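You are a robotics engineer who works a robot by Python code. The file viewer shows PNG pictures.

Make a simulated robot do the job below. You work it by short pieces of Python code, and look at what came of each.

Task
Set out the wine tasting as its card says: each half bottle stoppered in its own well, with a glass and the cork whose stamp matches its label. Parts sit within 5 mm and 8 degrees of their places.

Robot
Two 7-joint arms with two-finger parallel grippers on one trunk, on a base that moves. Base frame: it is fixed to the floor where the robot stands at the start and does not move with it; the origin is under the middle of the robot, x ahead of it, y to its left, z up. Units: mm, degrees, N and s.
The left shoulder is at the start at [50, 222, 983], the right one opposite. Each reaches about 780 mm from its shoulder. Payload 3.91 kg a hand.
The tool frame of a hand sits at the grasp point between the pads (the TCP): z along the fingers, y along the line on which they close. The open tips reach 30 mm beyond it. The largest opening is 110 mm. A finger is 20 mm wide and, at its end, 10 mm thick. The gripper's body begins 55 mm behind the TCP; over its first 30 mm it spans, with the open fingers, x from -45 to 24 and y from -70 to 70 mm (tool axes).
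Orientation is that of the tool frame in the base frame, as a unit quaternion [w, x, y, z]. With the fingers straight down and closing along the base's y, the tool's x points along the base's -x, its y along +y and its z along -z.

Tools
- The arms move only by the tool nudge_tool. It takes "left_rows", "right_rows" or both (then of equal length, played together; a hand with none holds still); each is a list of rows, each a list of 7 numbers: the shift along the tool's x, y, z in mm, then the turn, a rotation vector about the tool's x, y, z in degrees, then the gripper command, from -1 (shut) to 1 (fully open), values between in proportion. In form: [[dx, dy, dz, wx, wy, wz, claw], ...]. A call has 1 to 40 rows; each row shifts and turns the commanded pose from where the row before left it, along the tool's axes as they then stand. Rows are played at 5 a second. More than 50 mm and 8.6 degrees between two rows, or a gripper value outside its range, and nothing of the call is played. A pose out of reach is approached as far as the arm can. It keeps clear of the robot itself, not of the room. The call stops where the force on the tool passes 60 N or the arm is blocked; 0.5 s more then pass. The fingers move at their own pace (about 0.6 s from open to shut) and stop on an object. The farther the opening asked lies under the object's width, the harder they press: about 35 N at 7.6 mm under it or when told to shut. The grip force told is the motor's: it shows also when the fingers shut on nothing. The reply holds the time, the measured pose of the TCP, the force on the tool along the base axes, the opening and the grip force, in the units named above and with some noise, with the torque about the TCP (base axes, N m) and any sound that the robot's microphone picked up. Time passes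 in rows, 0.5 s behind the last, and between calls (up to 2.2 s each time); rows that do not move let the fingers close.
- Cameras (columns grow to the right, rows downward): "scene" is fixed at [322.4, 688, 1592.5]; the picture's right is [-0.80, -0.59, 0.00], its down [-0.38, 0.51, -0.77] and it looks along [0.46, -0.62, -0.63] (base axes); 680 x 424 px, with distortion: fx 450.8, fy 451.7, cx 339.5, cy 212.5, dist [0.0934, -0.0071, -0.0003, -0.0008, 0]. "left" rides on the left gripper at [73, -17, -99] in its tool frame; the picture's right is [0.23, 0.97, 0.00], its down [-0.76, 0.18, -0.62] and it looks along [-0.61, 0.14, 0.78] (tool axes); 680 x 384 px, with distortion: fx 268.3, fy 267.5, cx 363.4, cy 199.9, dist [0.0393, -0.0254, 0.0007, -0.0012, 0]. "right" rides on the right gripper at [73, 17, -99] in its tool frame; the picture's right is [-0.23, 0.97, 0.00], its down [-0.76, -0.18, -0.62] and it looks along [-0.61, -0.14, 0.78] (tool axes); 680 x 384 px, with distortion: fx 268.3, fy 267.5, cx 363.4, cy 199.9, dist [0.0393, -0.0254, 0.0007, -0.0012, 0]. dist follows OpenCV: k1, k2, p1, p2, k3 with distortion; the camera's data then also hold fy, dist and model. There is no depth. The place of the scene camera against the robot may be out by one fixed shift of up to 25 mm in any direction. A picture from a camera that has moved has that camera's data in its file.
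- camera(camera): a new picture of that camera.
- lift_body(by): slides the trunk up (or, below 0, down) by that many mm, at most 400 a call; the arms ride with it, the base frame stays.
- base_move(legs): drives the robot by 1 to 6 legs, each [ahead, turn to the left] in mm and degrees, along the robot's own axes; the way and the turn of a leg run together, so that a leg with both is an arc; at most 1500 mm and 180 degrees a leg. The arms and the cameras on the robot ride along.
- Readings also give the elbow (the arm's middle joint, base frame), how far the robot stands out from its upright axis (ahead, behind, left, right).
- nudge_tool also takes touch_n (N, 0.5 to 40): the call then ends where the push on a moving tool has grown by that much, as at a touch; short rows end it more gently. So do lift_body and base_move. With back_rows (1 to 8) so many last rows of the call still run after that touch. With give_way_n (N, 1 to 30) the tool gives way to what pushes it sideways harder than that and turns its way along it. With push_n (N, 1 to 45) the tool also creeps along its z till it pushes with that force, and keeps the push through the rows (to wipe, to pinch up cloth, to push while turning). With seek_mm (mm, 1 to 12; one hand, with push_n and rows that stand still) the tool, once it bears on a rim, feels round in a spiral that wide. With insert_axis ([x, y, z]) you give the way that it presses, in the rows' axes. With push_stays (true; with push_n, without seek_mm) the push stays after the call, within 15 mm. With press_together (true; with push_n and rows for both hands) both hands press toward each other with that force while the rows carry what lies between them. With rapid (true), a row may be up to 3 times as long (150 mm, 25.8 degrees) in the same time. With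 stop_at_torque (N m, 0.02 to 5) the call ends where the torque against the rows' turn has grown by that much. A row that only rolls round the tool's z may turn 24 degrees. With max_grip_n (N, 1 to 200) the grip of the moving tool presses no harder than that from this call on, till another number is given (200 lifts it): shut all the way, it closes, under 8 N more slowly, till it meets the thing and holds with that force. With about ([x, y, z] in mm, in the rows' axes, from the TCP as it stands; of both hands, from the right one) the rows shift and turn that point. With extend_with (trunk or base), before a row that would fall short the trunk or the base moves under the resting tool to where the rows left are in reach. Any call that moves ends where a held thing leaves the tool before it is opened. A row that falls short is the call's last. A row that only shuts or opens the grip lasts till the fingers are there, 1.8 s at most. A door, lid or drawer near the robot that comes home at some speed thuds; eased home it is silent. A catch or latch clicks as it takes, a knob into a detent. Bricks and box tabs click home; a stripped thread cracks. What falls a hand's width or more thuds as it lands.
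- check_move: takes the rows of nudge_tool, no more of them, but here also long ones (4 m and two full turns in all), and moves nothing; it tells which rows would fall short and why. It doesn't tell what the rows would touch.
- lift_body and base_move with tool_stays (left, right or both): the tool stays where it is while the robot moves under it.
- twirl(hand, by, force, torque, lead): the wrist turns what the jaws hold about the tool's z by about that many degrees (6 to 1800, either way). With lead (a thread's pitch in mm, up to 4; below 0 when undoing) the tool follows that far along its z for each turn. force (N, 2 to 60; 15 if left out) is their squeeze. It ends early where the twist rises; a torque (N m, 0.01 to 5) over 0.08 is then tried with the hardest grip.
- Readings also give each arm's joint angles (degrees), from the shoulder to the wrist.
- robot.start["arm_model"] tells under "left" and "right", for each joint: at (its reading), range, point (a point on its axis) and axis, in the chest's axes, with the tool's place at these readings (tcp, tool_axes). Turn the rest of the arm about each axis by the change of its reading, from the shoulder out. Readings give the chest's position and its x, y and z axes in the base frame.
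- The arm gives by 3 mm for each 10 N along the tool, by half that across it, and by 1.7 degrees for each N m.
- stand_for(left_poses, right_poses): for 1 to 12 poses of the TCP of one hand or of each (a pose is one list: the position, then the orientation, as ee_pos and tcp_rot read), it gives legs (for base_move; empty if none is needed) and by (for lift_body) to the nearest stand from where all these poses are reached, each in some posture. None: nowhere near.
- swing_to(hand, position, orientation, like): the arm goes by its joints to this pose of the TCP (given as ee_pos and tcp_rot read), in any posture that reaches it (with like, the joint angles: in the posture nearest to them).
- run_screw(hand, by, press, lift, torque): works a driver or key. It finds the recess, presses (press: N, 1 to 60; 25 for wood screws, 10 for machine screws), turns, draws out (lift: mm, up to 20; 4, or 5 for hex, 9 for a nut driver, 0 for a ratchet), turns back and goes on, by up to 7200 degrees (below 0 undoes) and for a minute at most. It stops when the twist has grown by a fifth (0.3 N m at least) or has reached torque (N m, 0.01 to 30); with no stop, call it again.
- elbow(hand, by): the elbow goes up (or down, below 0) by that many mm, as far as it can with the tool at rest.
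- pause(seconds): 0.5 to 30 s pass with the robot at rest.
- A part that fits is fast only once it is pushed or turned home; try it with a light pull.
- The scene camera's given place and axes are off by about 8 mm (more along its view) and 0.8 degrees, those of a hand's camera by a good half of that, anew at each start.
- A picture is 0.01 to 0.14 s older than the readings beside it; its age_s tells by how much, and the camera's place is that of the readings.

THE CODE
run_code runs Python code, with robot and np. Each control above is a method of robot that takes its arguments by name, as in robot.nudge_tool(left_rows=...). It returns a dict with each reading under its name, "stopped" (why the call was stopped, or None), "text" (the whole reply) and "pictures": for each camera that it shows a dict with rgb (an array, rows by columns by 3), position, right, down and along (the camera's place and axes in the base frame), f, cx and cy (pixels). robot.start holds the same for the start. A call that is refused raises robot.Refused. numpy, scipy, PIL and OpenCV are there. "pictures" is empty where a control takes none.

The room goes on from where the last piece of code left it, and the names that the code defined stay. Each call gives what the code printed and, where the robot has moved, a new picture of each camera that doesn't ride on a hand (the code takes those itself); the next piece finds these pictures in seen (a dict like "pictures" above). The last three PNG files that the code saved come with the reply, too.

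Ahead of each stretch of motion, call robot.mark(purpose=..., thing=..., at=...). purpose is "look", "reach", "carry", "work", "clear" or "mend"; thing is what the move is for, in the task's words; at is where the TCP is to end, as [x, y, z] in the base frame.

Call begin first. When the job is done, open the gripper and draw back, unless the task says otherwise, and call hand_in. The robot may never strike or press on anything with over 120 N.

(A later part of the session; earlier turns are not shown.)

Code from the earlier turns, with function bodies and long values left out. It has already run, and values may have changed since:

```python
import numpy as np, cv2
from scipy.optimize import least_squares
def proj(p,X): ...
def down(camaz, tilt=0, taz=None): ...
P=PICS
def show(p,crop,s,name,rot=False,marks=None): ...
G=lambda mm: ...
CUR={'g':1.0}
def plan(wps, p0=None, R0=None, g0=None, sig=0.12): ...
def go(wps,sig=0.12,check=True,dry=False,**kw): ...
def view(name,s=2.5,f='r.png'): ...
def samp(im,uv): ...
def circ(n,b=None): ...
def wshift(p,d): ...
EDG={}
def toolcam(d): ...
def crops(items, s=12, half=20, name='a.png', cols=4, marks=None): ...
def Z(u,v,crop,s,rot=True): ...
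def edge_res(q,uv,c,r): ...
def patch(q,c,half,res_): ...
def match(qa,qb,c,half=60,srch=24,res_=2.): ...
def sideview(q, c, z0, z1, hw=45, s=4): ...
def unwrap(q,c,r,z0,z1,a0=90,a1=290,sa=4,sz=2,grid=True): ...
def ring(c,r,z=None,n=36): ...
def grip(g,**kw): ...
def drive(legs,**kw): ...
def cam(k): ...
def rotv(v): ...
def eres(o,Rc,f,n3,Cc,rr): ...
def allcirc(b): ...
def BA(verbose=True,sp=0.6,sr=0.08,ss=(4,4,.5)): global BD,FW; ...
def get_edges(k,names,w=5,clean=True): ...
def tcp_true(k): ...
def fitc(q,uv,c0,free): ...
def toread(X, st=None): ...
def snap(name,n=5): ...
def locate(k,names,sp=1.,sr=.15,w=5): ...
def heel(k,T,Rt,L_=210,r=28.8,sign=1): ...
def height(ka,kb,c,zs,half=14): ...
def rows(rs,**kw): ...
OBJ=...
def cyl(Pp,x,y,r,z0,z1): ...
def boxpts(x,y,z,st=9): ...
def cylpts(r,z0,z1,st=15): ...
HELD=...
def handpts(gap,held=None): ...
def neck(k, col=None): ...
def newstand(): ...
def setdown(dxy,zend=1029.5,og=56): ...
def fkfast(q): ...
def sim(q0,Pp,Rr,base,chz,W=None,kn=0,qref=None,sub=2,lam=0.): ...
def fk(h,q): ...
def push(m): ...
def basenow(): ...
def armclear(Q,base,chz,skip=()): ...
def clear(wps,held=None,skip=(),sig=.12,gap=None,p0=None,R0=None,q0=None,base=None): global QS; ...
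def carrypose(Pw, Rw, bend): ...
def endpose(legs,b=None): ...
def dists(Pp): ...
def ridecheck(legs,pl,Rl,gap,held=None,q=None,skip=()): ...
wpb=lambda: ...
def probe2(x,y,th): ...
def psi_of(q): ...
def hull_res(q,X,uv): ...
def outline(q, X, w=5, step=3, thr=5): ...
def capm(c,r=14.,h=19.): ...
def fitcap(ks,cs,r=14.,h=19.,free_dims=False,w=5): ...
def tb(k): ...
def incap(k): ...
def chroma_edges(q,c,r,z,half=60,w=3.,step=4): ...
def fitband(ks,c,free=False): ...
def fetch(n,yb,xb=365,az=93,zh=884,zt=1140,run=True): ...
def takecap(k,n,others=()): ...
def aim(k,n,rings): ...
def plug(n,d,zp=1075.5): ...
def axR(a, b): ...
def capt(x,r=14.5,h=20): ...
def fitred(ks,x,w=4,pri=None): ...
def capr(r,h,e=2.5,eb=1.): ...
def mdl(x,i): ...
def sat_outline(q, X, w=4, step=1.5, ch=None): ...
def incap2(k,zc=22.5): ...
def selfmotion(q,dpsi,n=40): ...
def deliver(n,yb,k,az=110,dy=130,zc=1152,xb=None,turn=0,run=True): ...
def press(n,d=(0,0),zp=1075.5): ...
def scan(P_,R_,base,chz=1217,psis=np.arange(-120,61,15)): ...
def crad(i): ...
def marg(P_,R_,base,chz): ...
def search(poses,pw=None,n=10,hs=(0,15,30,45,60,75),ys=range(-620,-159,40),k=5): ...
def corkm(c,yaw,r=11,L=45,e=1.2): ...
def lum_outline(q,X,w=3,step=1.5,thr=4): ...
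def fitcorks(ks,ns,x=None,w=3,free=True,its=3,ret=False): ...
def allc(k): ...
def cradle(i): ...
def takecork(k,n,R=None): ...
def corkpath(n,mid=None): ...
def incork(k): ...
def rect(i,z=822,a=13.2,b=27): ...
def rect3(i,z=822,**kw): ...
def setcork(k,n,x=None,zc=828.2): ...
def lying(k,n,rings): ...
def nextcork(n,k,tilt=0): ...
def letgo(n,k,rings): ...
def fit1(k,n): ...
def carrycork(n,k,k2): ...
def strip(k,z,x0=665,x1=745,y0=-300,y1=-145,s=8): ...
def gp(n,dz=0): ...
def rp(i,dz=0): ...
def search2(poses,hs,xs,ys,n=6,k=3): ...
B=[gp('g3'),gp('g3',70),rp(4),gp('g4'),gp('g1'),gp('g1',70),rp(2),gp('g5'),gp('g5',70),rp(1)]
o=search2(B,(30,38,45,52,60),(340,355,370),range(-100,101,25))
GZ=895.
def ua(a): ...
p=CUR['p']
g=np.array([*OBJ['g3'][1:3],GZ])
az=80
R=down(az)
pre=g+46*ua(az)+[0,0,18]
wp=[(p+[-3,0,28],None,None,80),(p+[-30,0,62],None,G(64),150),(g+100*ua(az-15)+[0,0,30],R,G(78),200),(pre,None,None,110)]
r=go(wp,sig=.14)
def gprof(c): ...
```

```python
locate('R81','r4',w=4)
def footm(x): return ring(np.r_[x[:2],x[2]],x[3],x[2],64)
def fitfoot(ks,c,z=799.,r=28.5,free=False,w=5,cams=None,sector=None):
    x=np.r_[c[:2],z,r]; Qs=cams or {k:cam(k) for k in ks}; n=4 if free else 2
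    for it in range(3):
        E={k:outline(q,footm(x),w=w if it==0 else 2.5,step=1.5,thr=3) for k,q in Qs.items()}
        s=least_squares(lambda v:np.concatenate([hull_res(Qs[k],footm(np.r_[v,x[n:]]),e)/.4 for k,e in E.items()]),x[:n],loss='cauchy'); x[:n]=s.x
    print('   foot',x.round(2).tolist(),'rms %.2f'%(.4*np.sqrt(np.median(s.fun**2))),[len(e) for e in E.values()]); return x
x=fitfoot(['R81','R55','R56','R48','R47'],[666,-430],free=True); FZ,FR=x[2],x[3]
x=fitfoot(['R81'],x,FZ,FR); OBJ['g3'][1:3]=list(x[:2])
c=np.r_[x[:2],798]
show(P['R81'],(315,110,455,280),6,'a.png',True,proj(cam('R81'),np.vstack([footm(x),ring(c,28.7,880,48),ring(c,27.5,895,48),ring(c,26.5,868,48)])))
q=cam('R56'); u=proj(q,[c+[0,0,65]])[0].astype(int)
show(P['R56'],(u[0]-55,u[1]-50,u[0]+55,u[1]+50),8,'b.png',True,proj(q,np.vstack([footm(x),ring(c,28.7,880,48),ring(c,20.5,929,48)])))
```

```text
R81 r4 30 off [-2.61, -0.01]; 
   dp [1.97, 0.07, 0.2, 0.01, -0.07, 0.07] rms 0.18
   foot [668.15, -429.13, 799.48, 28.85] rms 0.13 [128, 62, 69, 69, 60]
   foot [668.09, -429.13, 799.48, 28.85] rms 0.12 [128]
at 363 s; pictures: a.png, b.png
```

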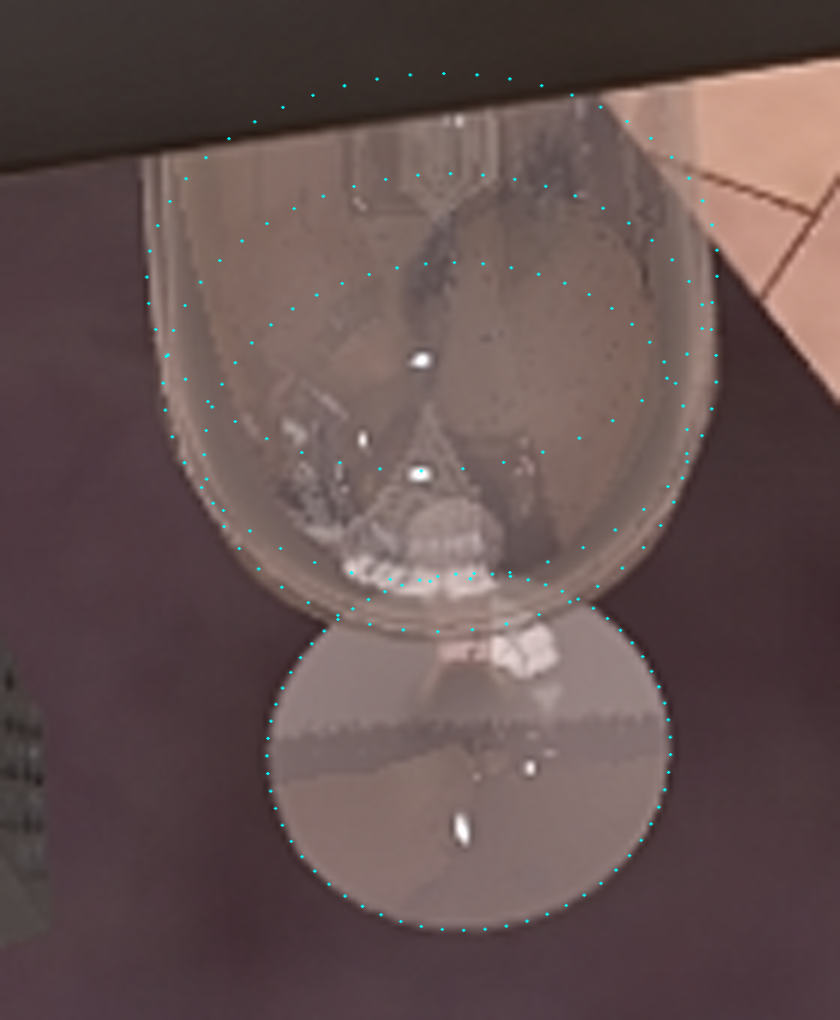

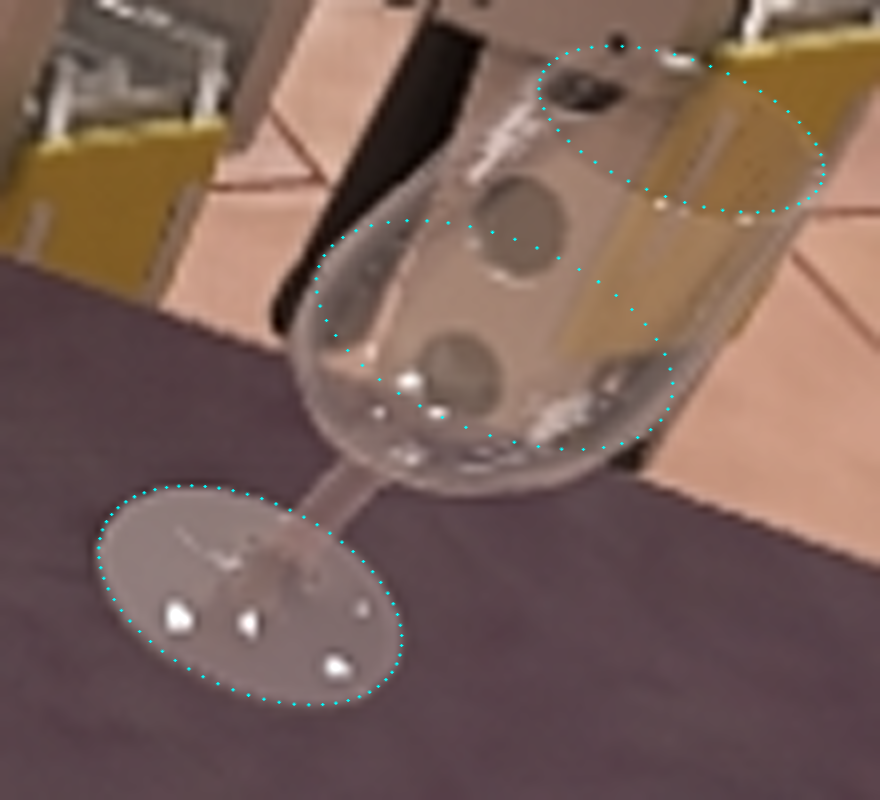

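```python
ims=[]
for k,n in (('R48','g3'),('R47','g3'),('S6','g1')):
    q=cam(k); c=np.r_[OBJ[n][1:3],798]; u=proj(q,[c+[0,0,72]])[0].astype(int); w=(60,55) if k[0]=='R' else (40,37); s=6 if k[0]=='R' else 9
    show(P[k],(max(0,u[0]-w[0]),u[1]-w[1],u[0]+w[0],u[1]+w[1]),s,'abc'[len(ims)]+'.png',k[0]=='R',proj(q,np.vstack([ring(c,28.85,799.5,24),ring(c,29.5,876,24),ring(c,20.5,929,24)]))); ims.append(1)
```

```text
at 363 s; pictures: a.png, b.png, c.png
```

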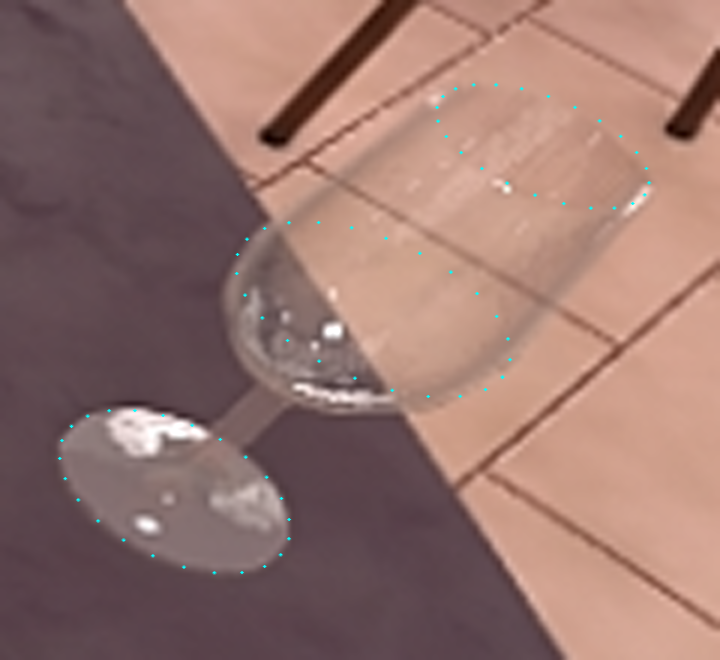

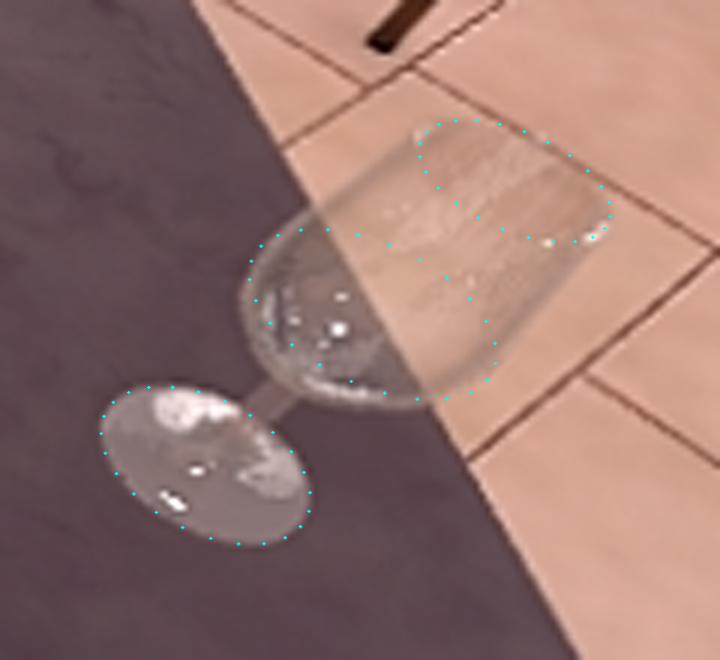

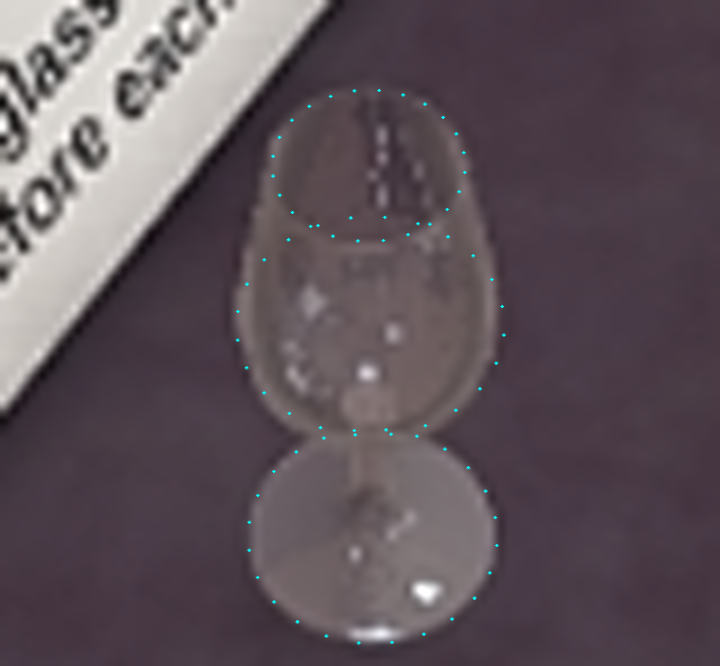

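```python
GZ=893.
def takeglass(k,n):
    R=CUR['R']; g=np.array([*OBJ[n][1:3],GZ])+CUR['p']-tcp_true(k)[0]; d=CUR['p']-g
    m=g+(d@R[:,0])*.55*R[:,0]+[0,0,d[2]*.5]
    go([(m,None,None,70),(g,None,None,55)]); r=grip(-1,max_grip_n=12)
    return 54<r['right_finger_gap']<61
def inglass(k,z0=None):
    # foot in the tool's frame
    P['_t']=tb(k); z=-(GZ-FZ) if z0 is None else z0
    return fitfoot(None,np.zeros(2),z,FR,w=6,cams={'_t':P['_t']})
print(takeglass('R81','g3')); snap('R82'); view('R82'); x=inglass('R82')
show(P['_t'],(300,50,440,200),6,'a.png',True,proj(P['_t'],footm(x)))
```

```text
t 364.9 stop: None | pos [665.8, -429.9, 891.9] F [-0.1, -0.6, -0.3] T [-0.02, -0.02, -0.03] gap 77.8 0.0
   q [42.9, 77.1, -74.4, 138.5, -120.0, 77.7, 28.2] elbow [736.1, -697.8, 1153.2] base [298.3, -422.6, 45.4] chest [298.5, -421.3, 1211.5]
   > right joints allow a turn about the tool's z of: [140.0, -200.0]
   err [ 0.5 -0.9 -0.7] [-0.09, 0.08, -0.17]
t 366.7 stop: None | pos [665.8, -430.0, 891.9] F [-0.1, -0.2, -0.2] T [-0.03, 0.0, 0.01] gap 57.2 10.6
   q [42.9, 77.2, -74.4, 138.5, -120.0, 77.6, 28.2] elbow [736.1, -697.8, 1153.2] base [298.2, -422.6, 45.4] chest [298.4, -421.3, 1211.5]
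   > left_mean force: [0.07, -0.05, 0.07]
   > right_mean force: [0.26, -0.14, 0.08]
   > right joints allow a turn about the tool's z of: [140.0, -200.0]
   d [ 0.2 -0.5 -0.3] [-0.04, 0.04, -0.09]
True
   foot [0.39, 0.44, -93.52, 28.85] rms 0.13 [174]
at 367 s; pictures: scene, r.png, a.png
```

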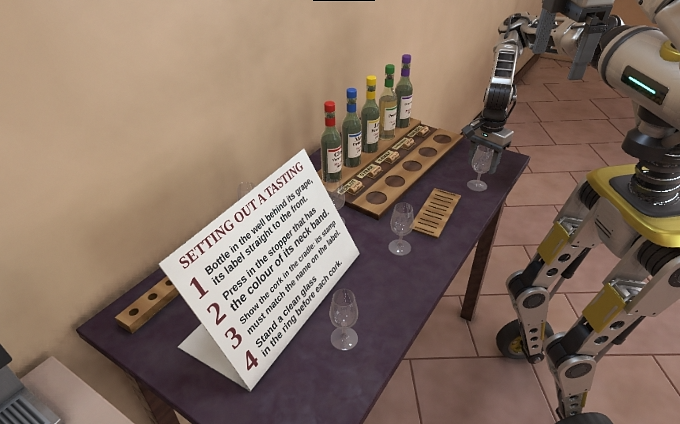

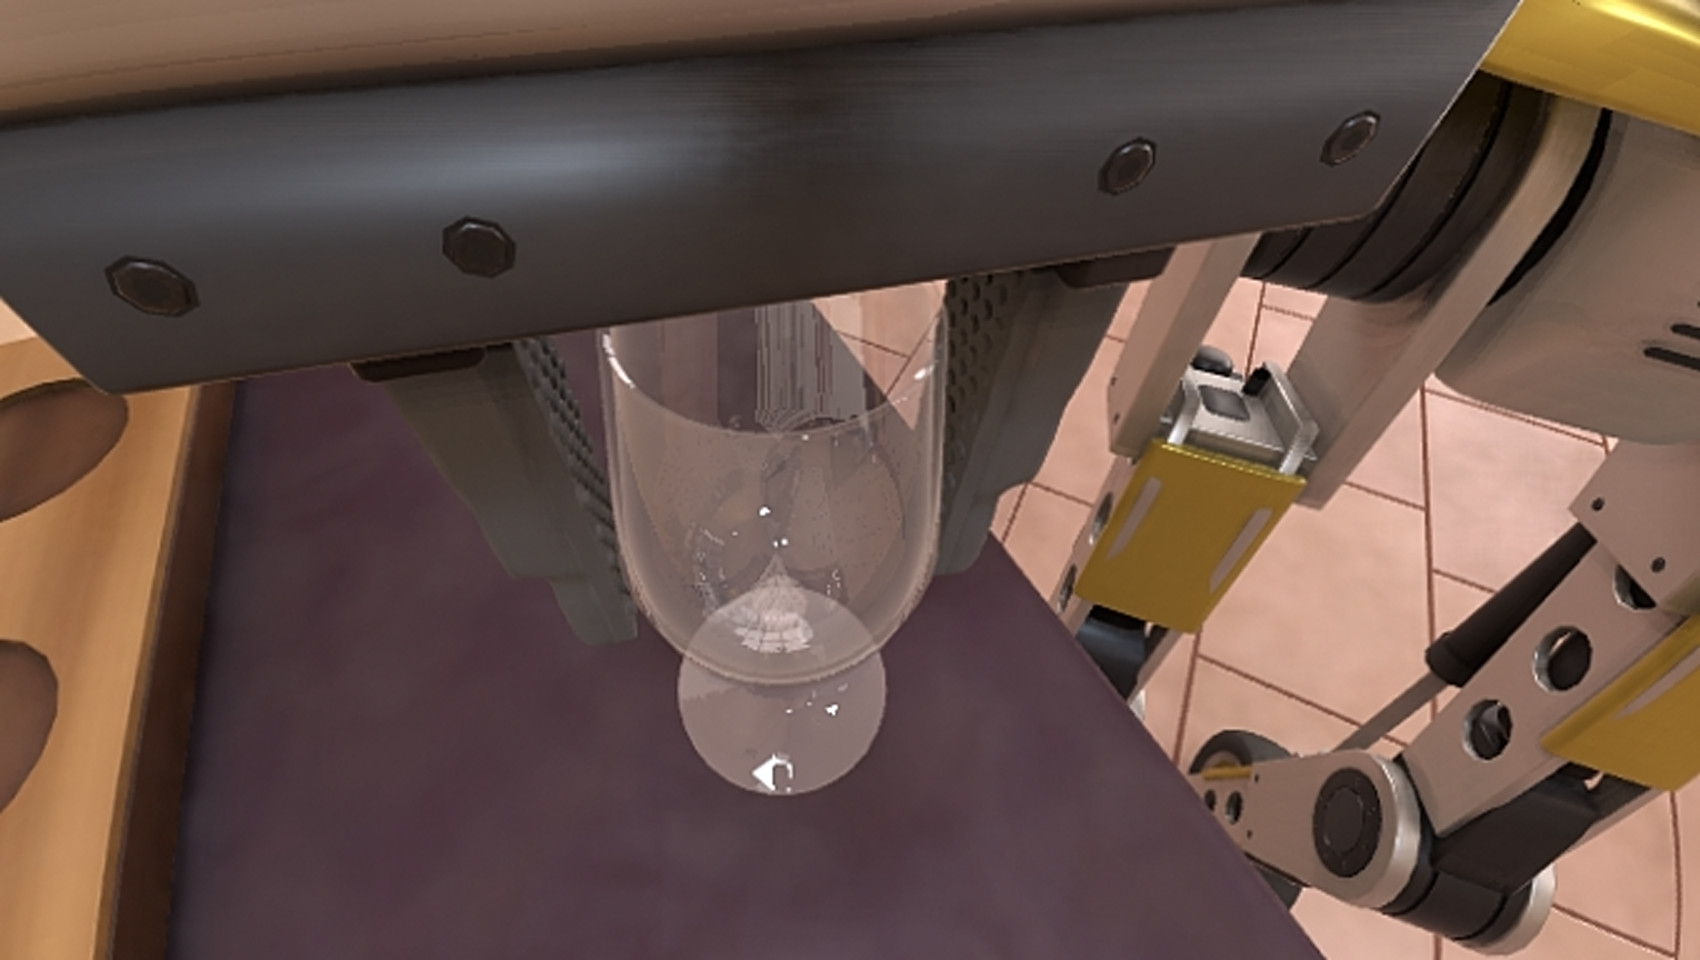

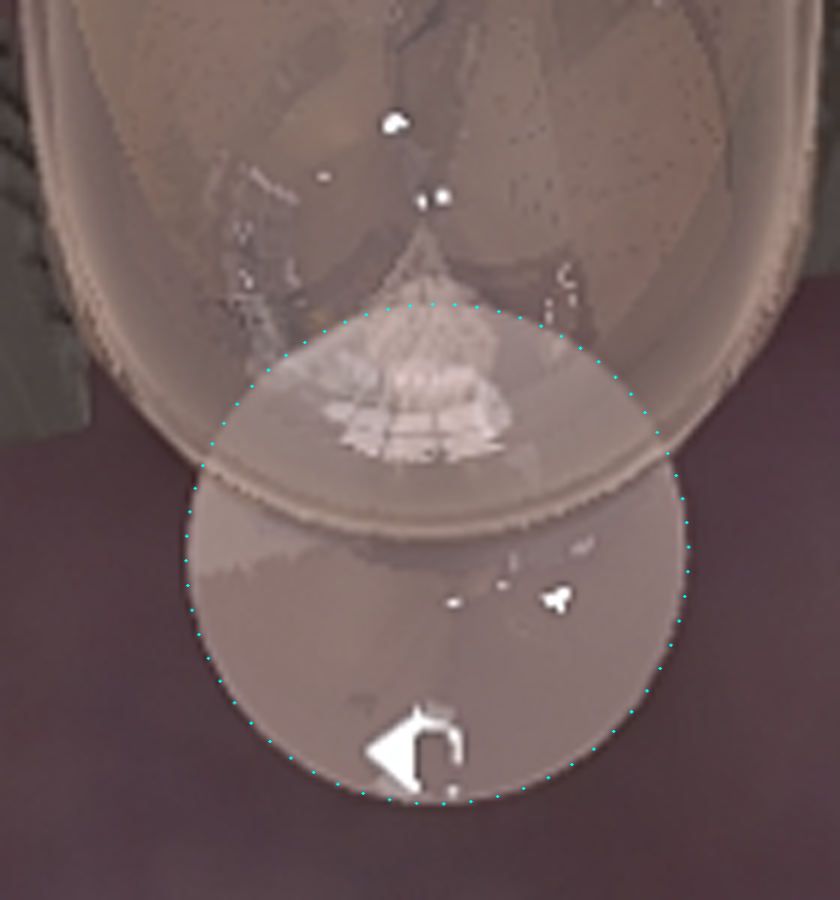

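```python
HELD['g']=np.vstack([cylpts(*a) for a in []]) if False else HELD['g']*[1,1,1]+np.where(HELD['g'][:,2:3]>80,[0,0,4],[0,0,0])
def carryglass(n,i,k,mids=(),R=None,lift=None,run=True):
    p=CUR['p']; h=np.r_[circ('r%d'%i)[0][:2],GZ+20+17]; obj=OBJ.pop(n)
    wp=[(p+([0,0,14] if lift is None else lift),None,None,45)]+list(mids)+[(h+[0,0,16],R,None,150),(h,None,None,60)]
    full=wp+[(h-[0,0,17],None,None,60)]; a=clear(full,'g',gap=58,sig=.16,skip=('top',)); print([round(psi_of(q)) for q in QS[::3]]); go(full,sig=.16,dry=True)
    _,Pp,Rr=plan(wp,sig=.16); onb=(Pp[:,0]>812-32)&(Pp[:,1]<-116+32); print('   foot over board min',(Pp[onb,2].min()-95).round())
    if not run or a<8: OBJ[n]=obj; print('not run'); return
    robot.mark(purpose='carry',thing='glass',at=[float(v) for v in h-[0,0,17]])
    r=go(wp,sig=.16); snap(k); view(k)
p=CUR['p']
carryglass('g3',5,'R83',mids=[(p+[45,-28,48],None,None,110)],lift=[2,0,14])
```

```text
17 rows; clearance {}
   arm {} q end [ 46. 100. -74. 106. -90.  62. -28.] elbow [ 687. -765. 1239.] margin [109.  44.  73.   5.  44.  37. 143.]
[-87, -87, -81, -73, -70, -67]
17 rows: every row is in reach
   foot over board min 835.0
t 370.1 stop: None | pos [860.7, -579.3, 930.6] F [0.5, -0.2, -0.3] T [0.05, 0.02, 0.02] gap 57.2 10.2
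   q [46.2, 102.4, -70.7, 107.3, -89.0, 64.7, -28.6] elbow [681.8, -768.5, 1242.7] base [298.3, -422.6, 45.4] chest [298.0, -420.5, 1206.6]
   > right joints allow a turn about the tool's z of: [200.0, -140.0]
   err [ 0.4 -0.1  0.5] [-0.22, -0.23, -0.03]
at 370 s; pictures: scene, r.png
```

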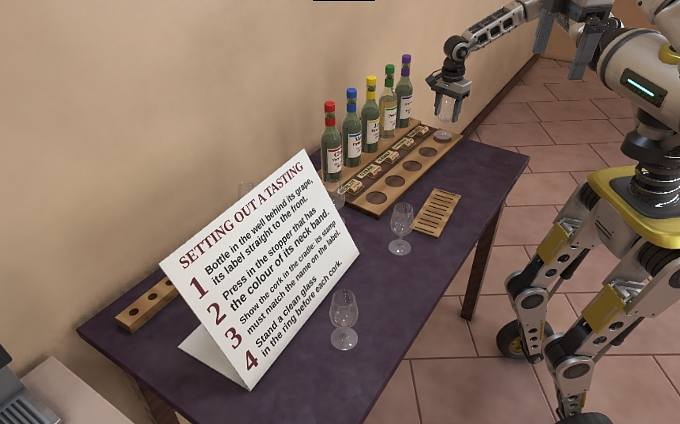

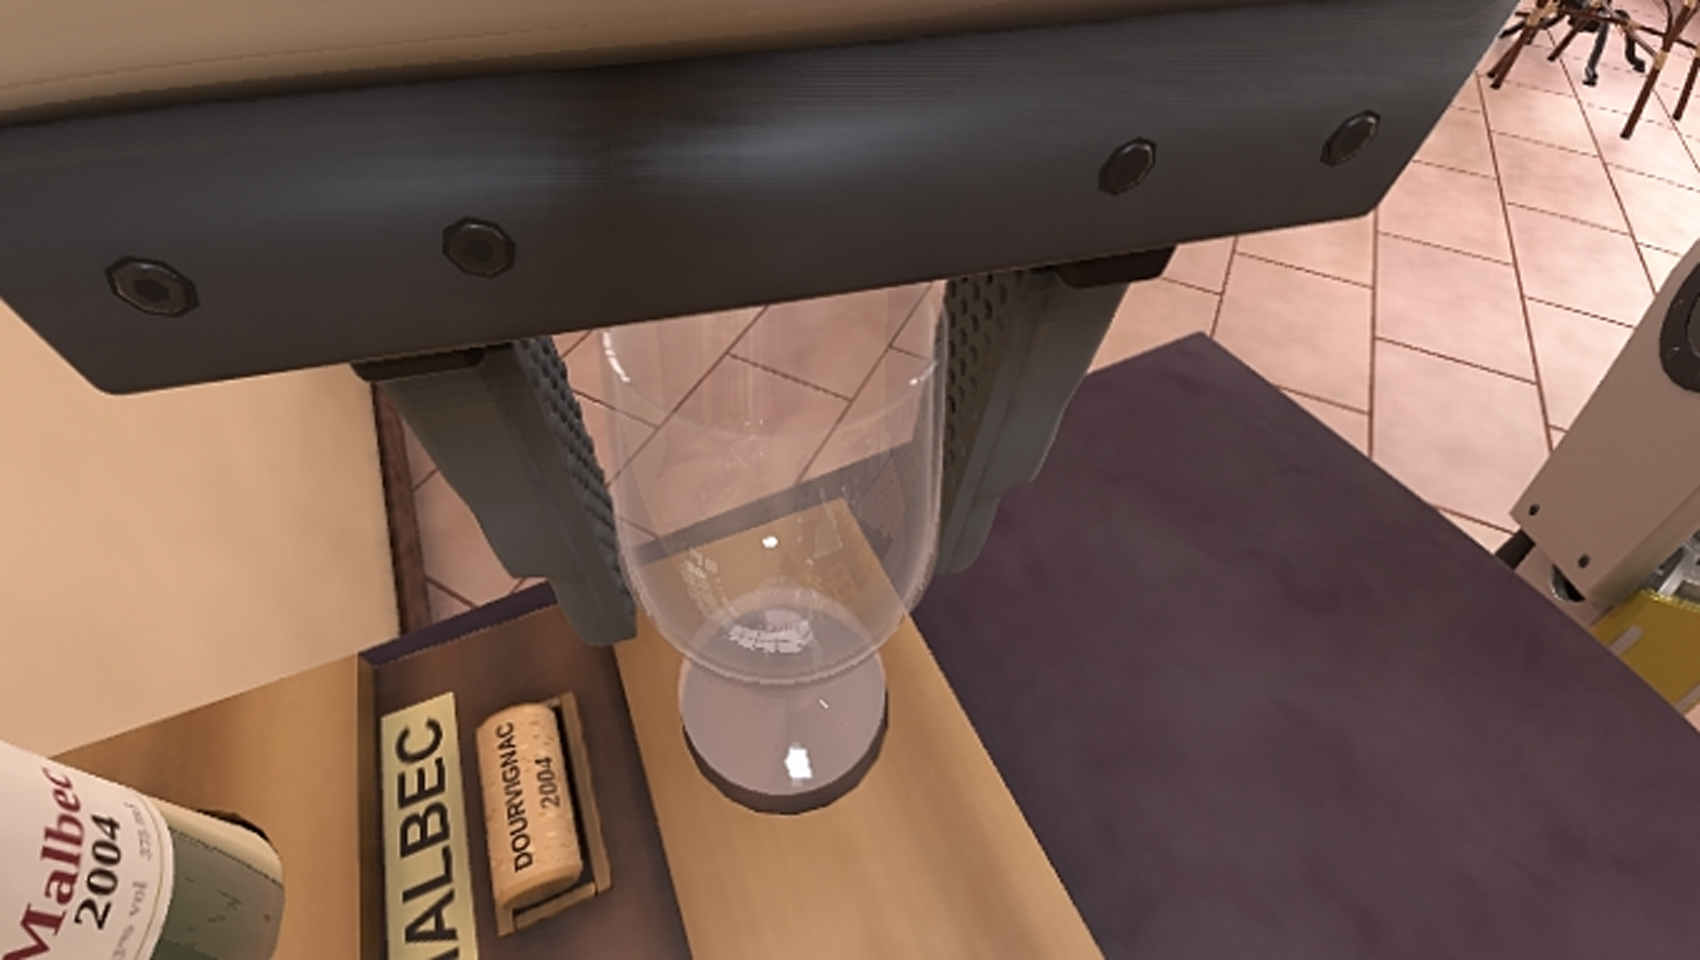

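```python
T,Rt=locate('R83','r5',w=4); x=inglass('R83'); ft=T+Rt@(x[:3]*[1,-1,-1]); c5,r5=circ('r5'); print('foot',ft,'ring',c5,'d',c5-ft)
show(P['R83'],(310,45,425,165),8,'a.png',True,np.vstack([proj(cam('R83'),ring(c5,r5,c5[2],48)),proj(P['_t'],footm(x)[::2])]))
show(P['R83'],(310,45,425,165),8,'b.png',True,EDG['R83']['r5'])
```

```text
R83 r5 40 off [-0.67, 0.59]; 
   dp [0.45, -0.55, -0.26, -0.03, -0.05, 0.02] rms 0.27
   foot [0.4, 0.43, -93.52, 28.85] rms 0.15 [175]
foot [ 861.  -579.4  836.5] ring [ 860.5 -579.   821.7] d [ -0.5   0.4 -14.8]
at 370 s; pictures: a.png, b.png
```

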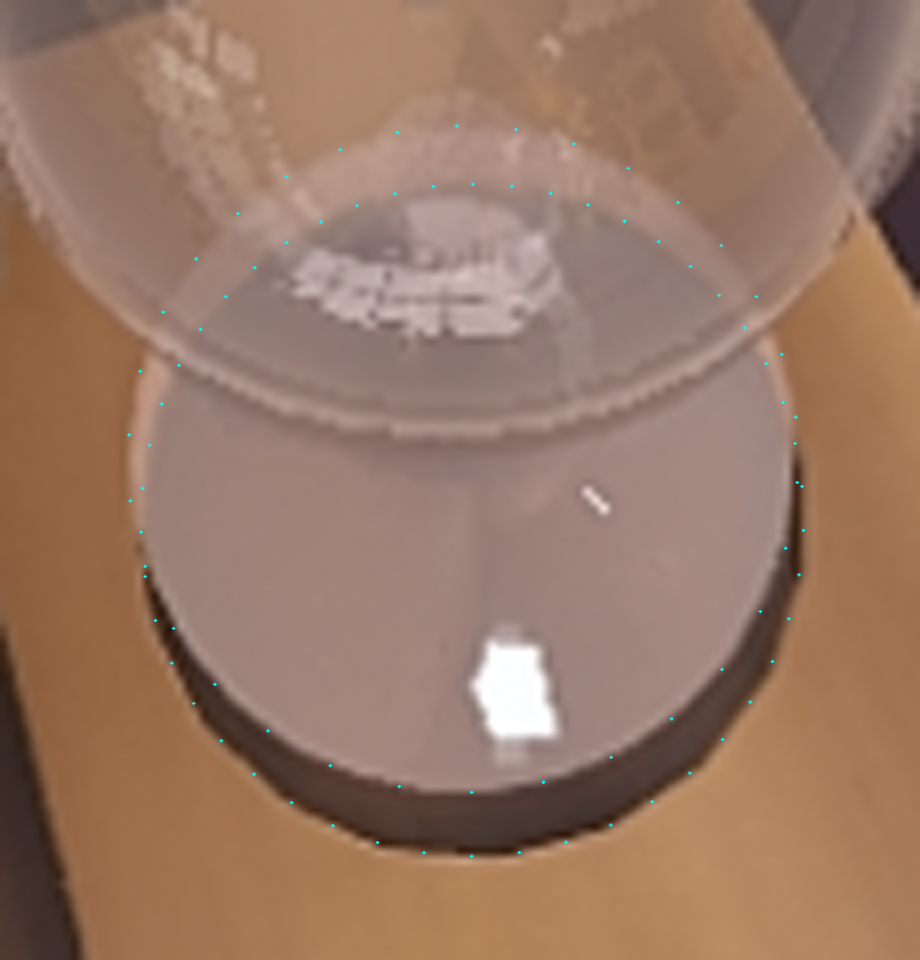

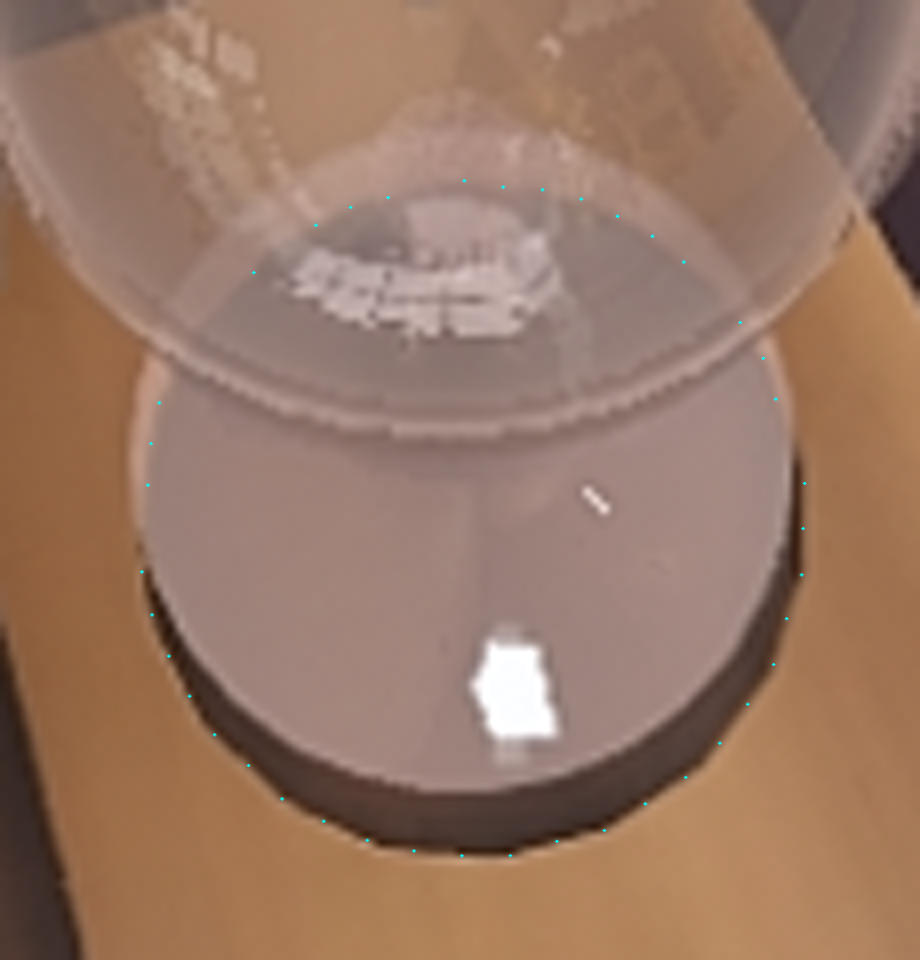

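```python
def setglass(k,i,rings=None,k2=None):
    if rings: locate(k,rings,w=4)
    T,Rt=tcp_true(k); x=inglass(k); ft=T+Rt@(x[:3]*[1,-1,-1]); c=circ('r%d'%i)[0]; d=np.r_[c[:2],818.0]-ft; print('   foot',ft,'shift',d); assert np.hypot(*d[:2])<6
    p=CUR['p']+d
    r=go([(p+[0,0,9],None,None,22),(p,None,None,13)],sig=.08,touch_n=2.5)
    snap(k2); T,Rt=locate(k2,rings or 'r%d'%i,w=4); x=inglass(k2); ft=T+Rt@(x[:3]*[1,-1,-1]); e=ft-np.r_[c[:2],819.2]; print('   foot off',e,'F',r['right_ft_force'])
    show(P[k2],(310,45,425,165),6,'a.png',True); return e
e=setglass('R83',5,None,'R84')
```

```text
foot [0.4, 0.43, -93.52, 28.85] rms 0.15 [175]
   foot [ 861.  -579.4  836.5] shift [ -0.5   0.4 -18.5]
t 371.9 stop: None | pos [860.0, -579.9, 911.8] F [-0.7, 1.0, -0.3] T [0.03, 0.01, 0.02] gap 57.2 9.8
   q [44.8, 100.9, -72.3, 106.4, -90.3, 62.0, -28.0] elbow [684.1, -766.2, 1237.3] base [298.2, -422.6, 45.4] chest [297.9, -420.5, 1206.6]
   > right joints allow a turn about the tool's z of: [200.0, -140.0]
   err [-0.5 -1.2  0.8] [-0.12, -0.12, -0.09]
R84 r5 47 off [-0.49, 0.42]; 
   dp [0.33, -0.39, -0.14, -0.02, -0.03, 0.01] rms 0.26
   foot [0.49, 0.43, -93.52, 28.85] rms 0.18 [175]
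   foot off [-0.3 -0.4 -0.7] F [-0.7, 1.0, -0.3]
at 372 s; pictures: scene, a.png
```

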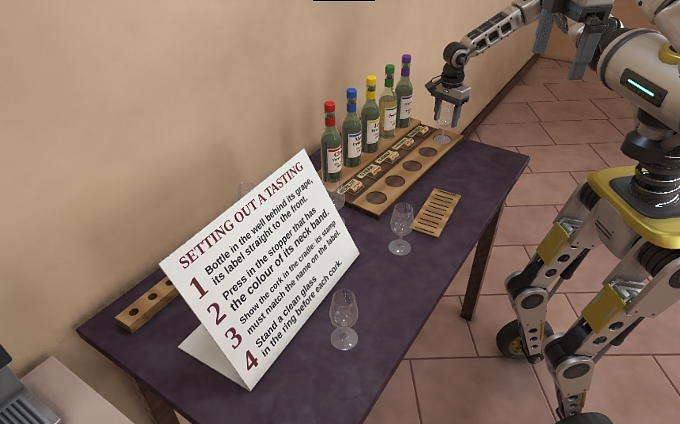

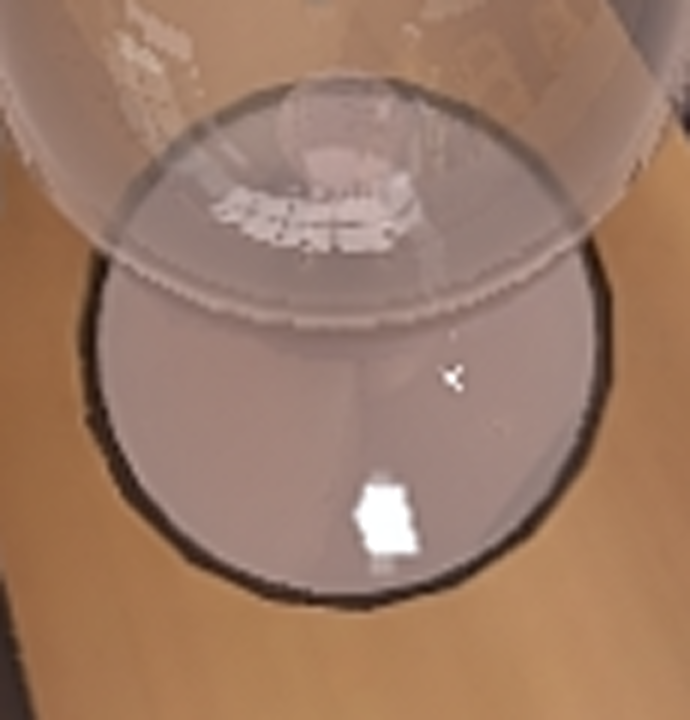

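```python
def release(n,i,k):
    OBJ[n]=['g',*circ('r%d'%i)[0][:2],818]
    robot.mark(purpose='clear',thing='glass',at=[float(v) for v in CUR['p']+55*CUR['R'][:,0]+[0,0,35]])
    grip(G(78)); snap(k); locate(k,'r%d'%i,w=4); x=fitfoot([k],circ('r%d'%i)[0],819.2,FR,w=2.5); print('   stands',x[:2]-circ('r%d'%i)[0][:2]); show(P[k],(290,45,445,240),4,'a.png',True)
def toglass(n,az,k,mids=(),run=True,zt=985):
    p=CUR['p']; g=np.array([*OBJ[n][1:3],GZ]); R=down(az); out=CUR['R'][:,0]
    wp=[(p+out*52+[0,0,30],None,None,110)]+list(mids)+[(np.r_[g[:2],zt],R,None,220),(np.r_[g[:2],932],None,None,100)]
    full=wp+[(g,None,None,60)]; a=clear(full,sig=.14,gap=78,skip=('top',)); print([round(psi_of(q)) for q in QS[::3]]); go(full,sig=.14,dry=True)
    if not run or a<7: print('not run'); return
    robot.mark(purpose='reach',thing='glass',at=[float(v) for v in g])
    go(wp,sig=.14); snap(k); view(k)
release('g3',5,'R85')
toglass('g2',100,'R86',mids=[((735,-170,985),down(100),None,230)])
```

```text
t 372.5 stop: None | pos [858.5, -578.4, 911.6] F [-0.4, -0.4, 0.6] T [0.01, -0.03, 0.01] gap 77.7 0.0
   q [44.8, 100.9, -72.2, 106.5, -90.4, 62.0, -27.8] elbow [687.9, -766.0, 1238.2] base [298.3, -422.6, 45.4] chest [297.9, -420.5, 1206.6]
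   > left_mean force: [-0.21, -0.09, -0.12]
   > right_mean force: [-0.01, -0.03, -0.14]
   > right joints allow a turn about the tool's z of: [200.0, -140.0]
   d [-0.8  0.4 -0.1] [-0.04, -0.11, -0.05]
R85 r5 46 off [-0.21, -0.33]; 
   dp [0.13, 0.21, -0.04, 0.03, -0.02, 0.0] rms 0.24
   foot [860.24, -579.12, 819.2, 28.85] rms 0.12 [175]
   stands [-0.3 -0.2]
23 rows; clearance {'g2': (10, 21), 'g3': (9, 0)}
   arm {} q end [  70.    6.  -78.   53. -112.   86.   -9.] elbow [ 698. -349. 1111.] margin [ 93.  29.  69.  33.  52.  15. 144.]
[-67, -73, -87, -102, -109, -108, -108, -108]
23 rows: every row is in reach
t 376.9 stop: None | pos [717.5, -63.6, 931.0] F [0.4, 0.1, 0.3] T [-0.01, -0.01, 0.0] gap 77.7 0.1
   q [73.0, 7.3, -75.1, 55.9, -110.7, 90.4, -8.0] elbow [705.9, -355.0, 1124.9] base [298.2, -422.6, 45.4] chest [297.6, -421.3, 1209.4]
   > right joints allow a turn about the tool's z of: [200.0, -160.0]
   err [ 2.7  1.1 -0.1] [0.17, 0.22, 0.41]
at 377 s; pictures: scene, a.png, r.png
```

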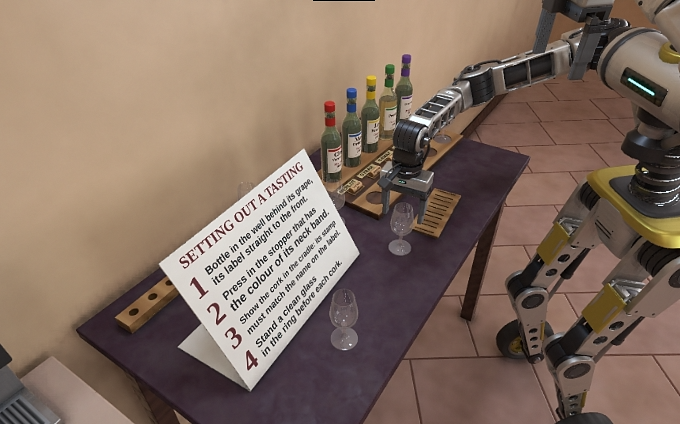

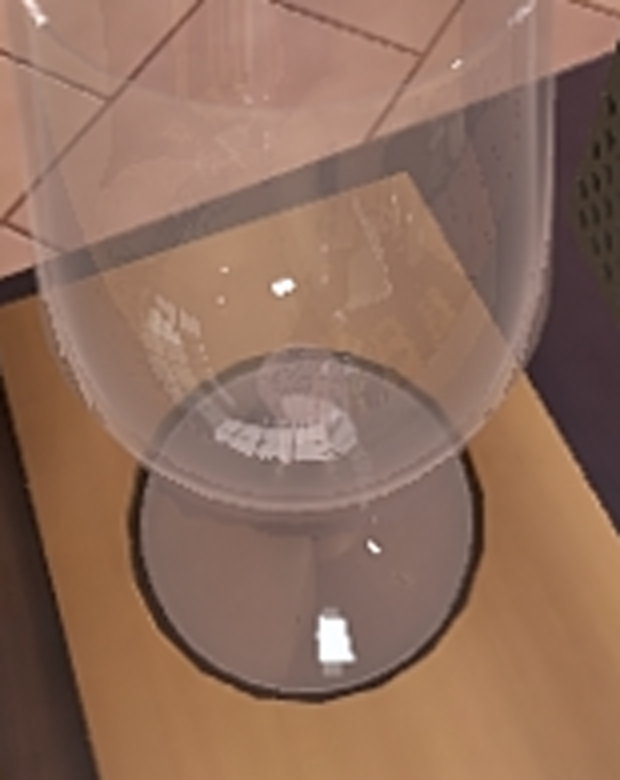

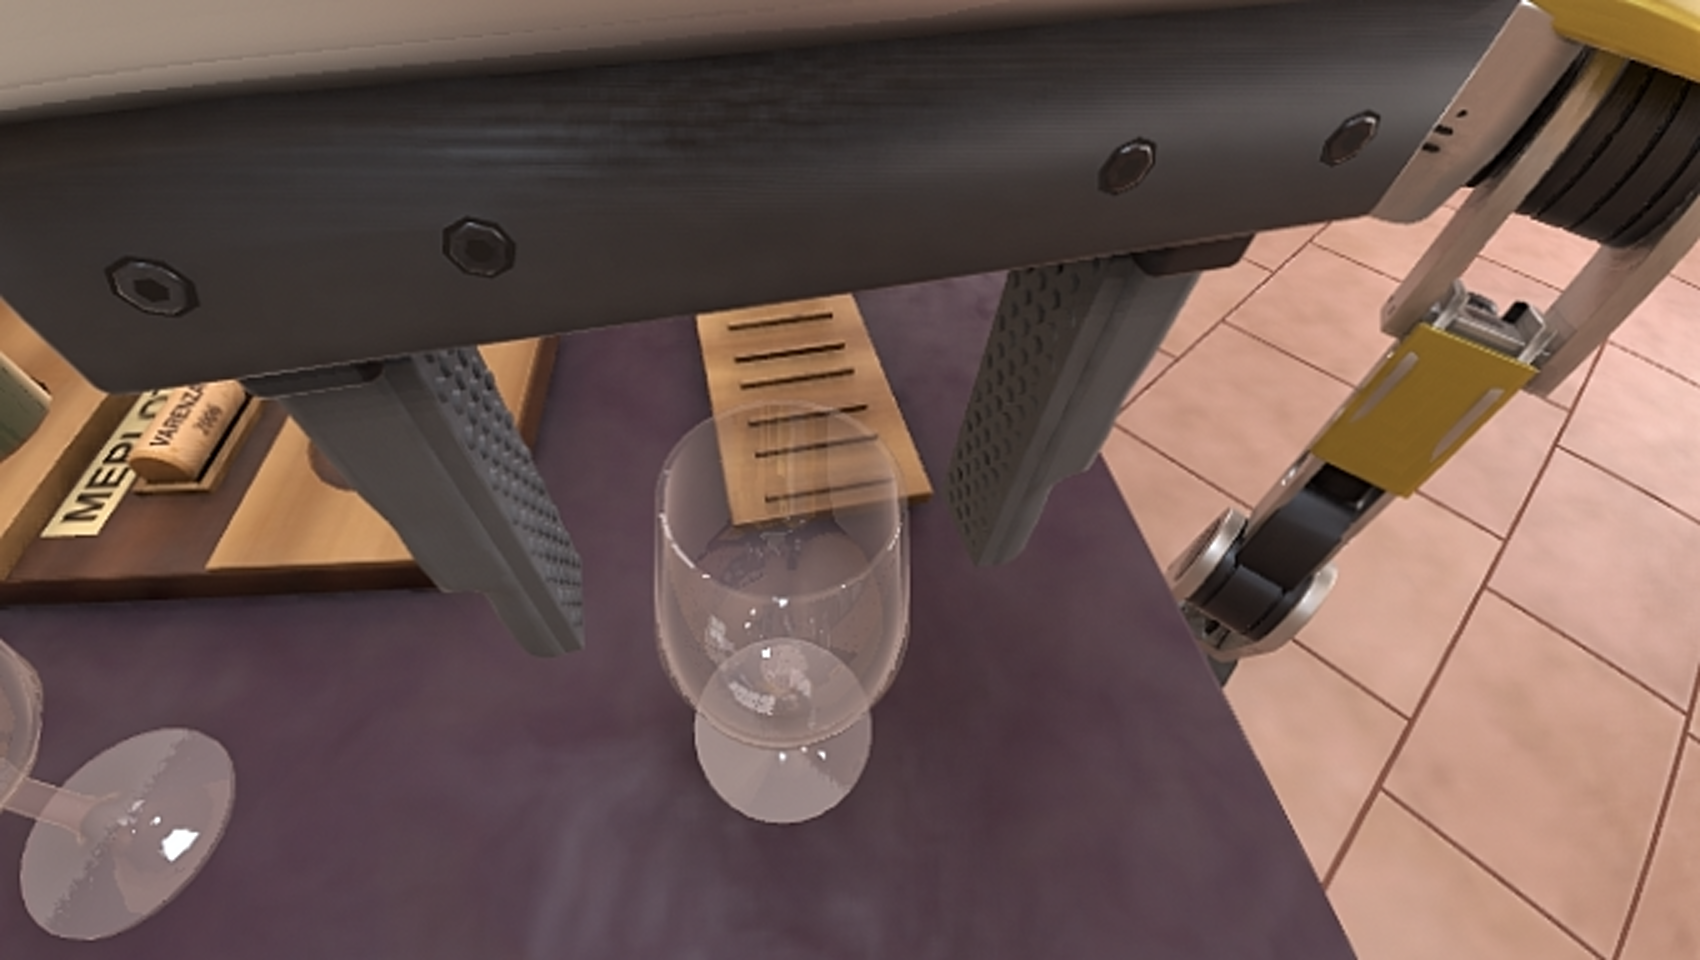

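```python
def fitglass(k,n):
    x=fitfoot([k],OBJ[n][1:3],FZ,FR,w=6); assert np.hypot(*(x[:2]-OBJ[n][1:3]))<5; OBJ[n][1:3]=list(x[:2])
fitglass('R86','g2'); assert takeglass('R86','g2')
p=CUR['p']
carryglass('g2',4,'R87',mids=[(p+[14,-30,52],None,None,120),((845,-430,950),None,None,200)])
```

```text
foot [714.43, -64.46, 799.48, 28.85] rms 0.30 [149]
t 378.4 stop: None | pos [714.0, -64.0, 893.9] F [0.7, 0.6, 0.1] T [-0.01, 0.02, 0.02] gap 77.7 0.0
   q [69.9, 6.1, -76.8, 52.7, -112.2, 86.0, -9.5] elbow [700.5, -350.4, 1107.6] base [298.3, -422.6, 45.4] chest [297.5, -421.3, 1209.4]
   > right joints allow a turn about the tool's z of: [190.0, -160.0]
   err [-0.1  0.2  1.1] [0.15, 0.11, 0.16]
t 380.2 stop: None | pos [714.0, -64.0, 893.7] F [0.1, 0.1, 0.4] T [-0.02, 0.03, -0.01] gap 57.2 10.0
   q [69.8, 6.1, -76.8, 52.6, -112.2, 86.0, -9.5] elbow [700.5, -350.4, 1107.6] base [298.3, -422.6, 45.4] chest [297.6, -421.3, 1209.4]
   > left_mean force: [-0.18, 0.32, 0.1]
   > right_mean force: [-0.05, 0.12, -0.01]
   > right joints allow a turn about the tool's z of: [190.0, -160.0]
   d [-0.1  0.1  0.4] [0.08, 0.14, 0.08]
21 rows; clearance {'g3': (31, 20)}
   arm {} q end [ 54.  85. -72. 105. -97.  73. -34.] elbow [ 728. -721. 1188.] margin [ 98.  29.  70.  36.  52.  21. 138.]
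[-109, -109, -108, -104, -97, -88, -82, -81]
21 rows: every row is in reach
   foot over board min 835.0
t 384.4 stop: None | pos [862.6, -478.0, 931.9] F [0.4, 0.3, 0.3] T [0.02, -0.03, 0.0] gap 57.2 9.9
   q [54.5, 85.7, -69.2, 105.6, -96.5, 76.6, -34.4] elbow [725.5, -720.1, 1189.9] base [298.2, -422.6, 45.4] chest [297.6, -421.3, 1209.4]
   > right joints allow a turn about the tool's z of: [200.0, -130.0]
   err [1.6 1.4 1.2] [-0.21, -0.16, -0.06]
at 384 s; pictures: scene, r.png
```

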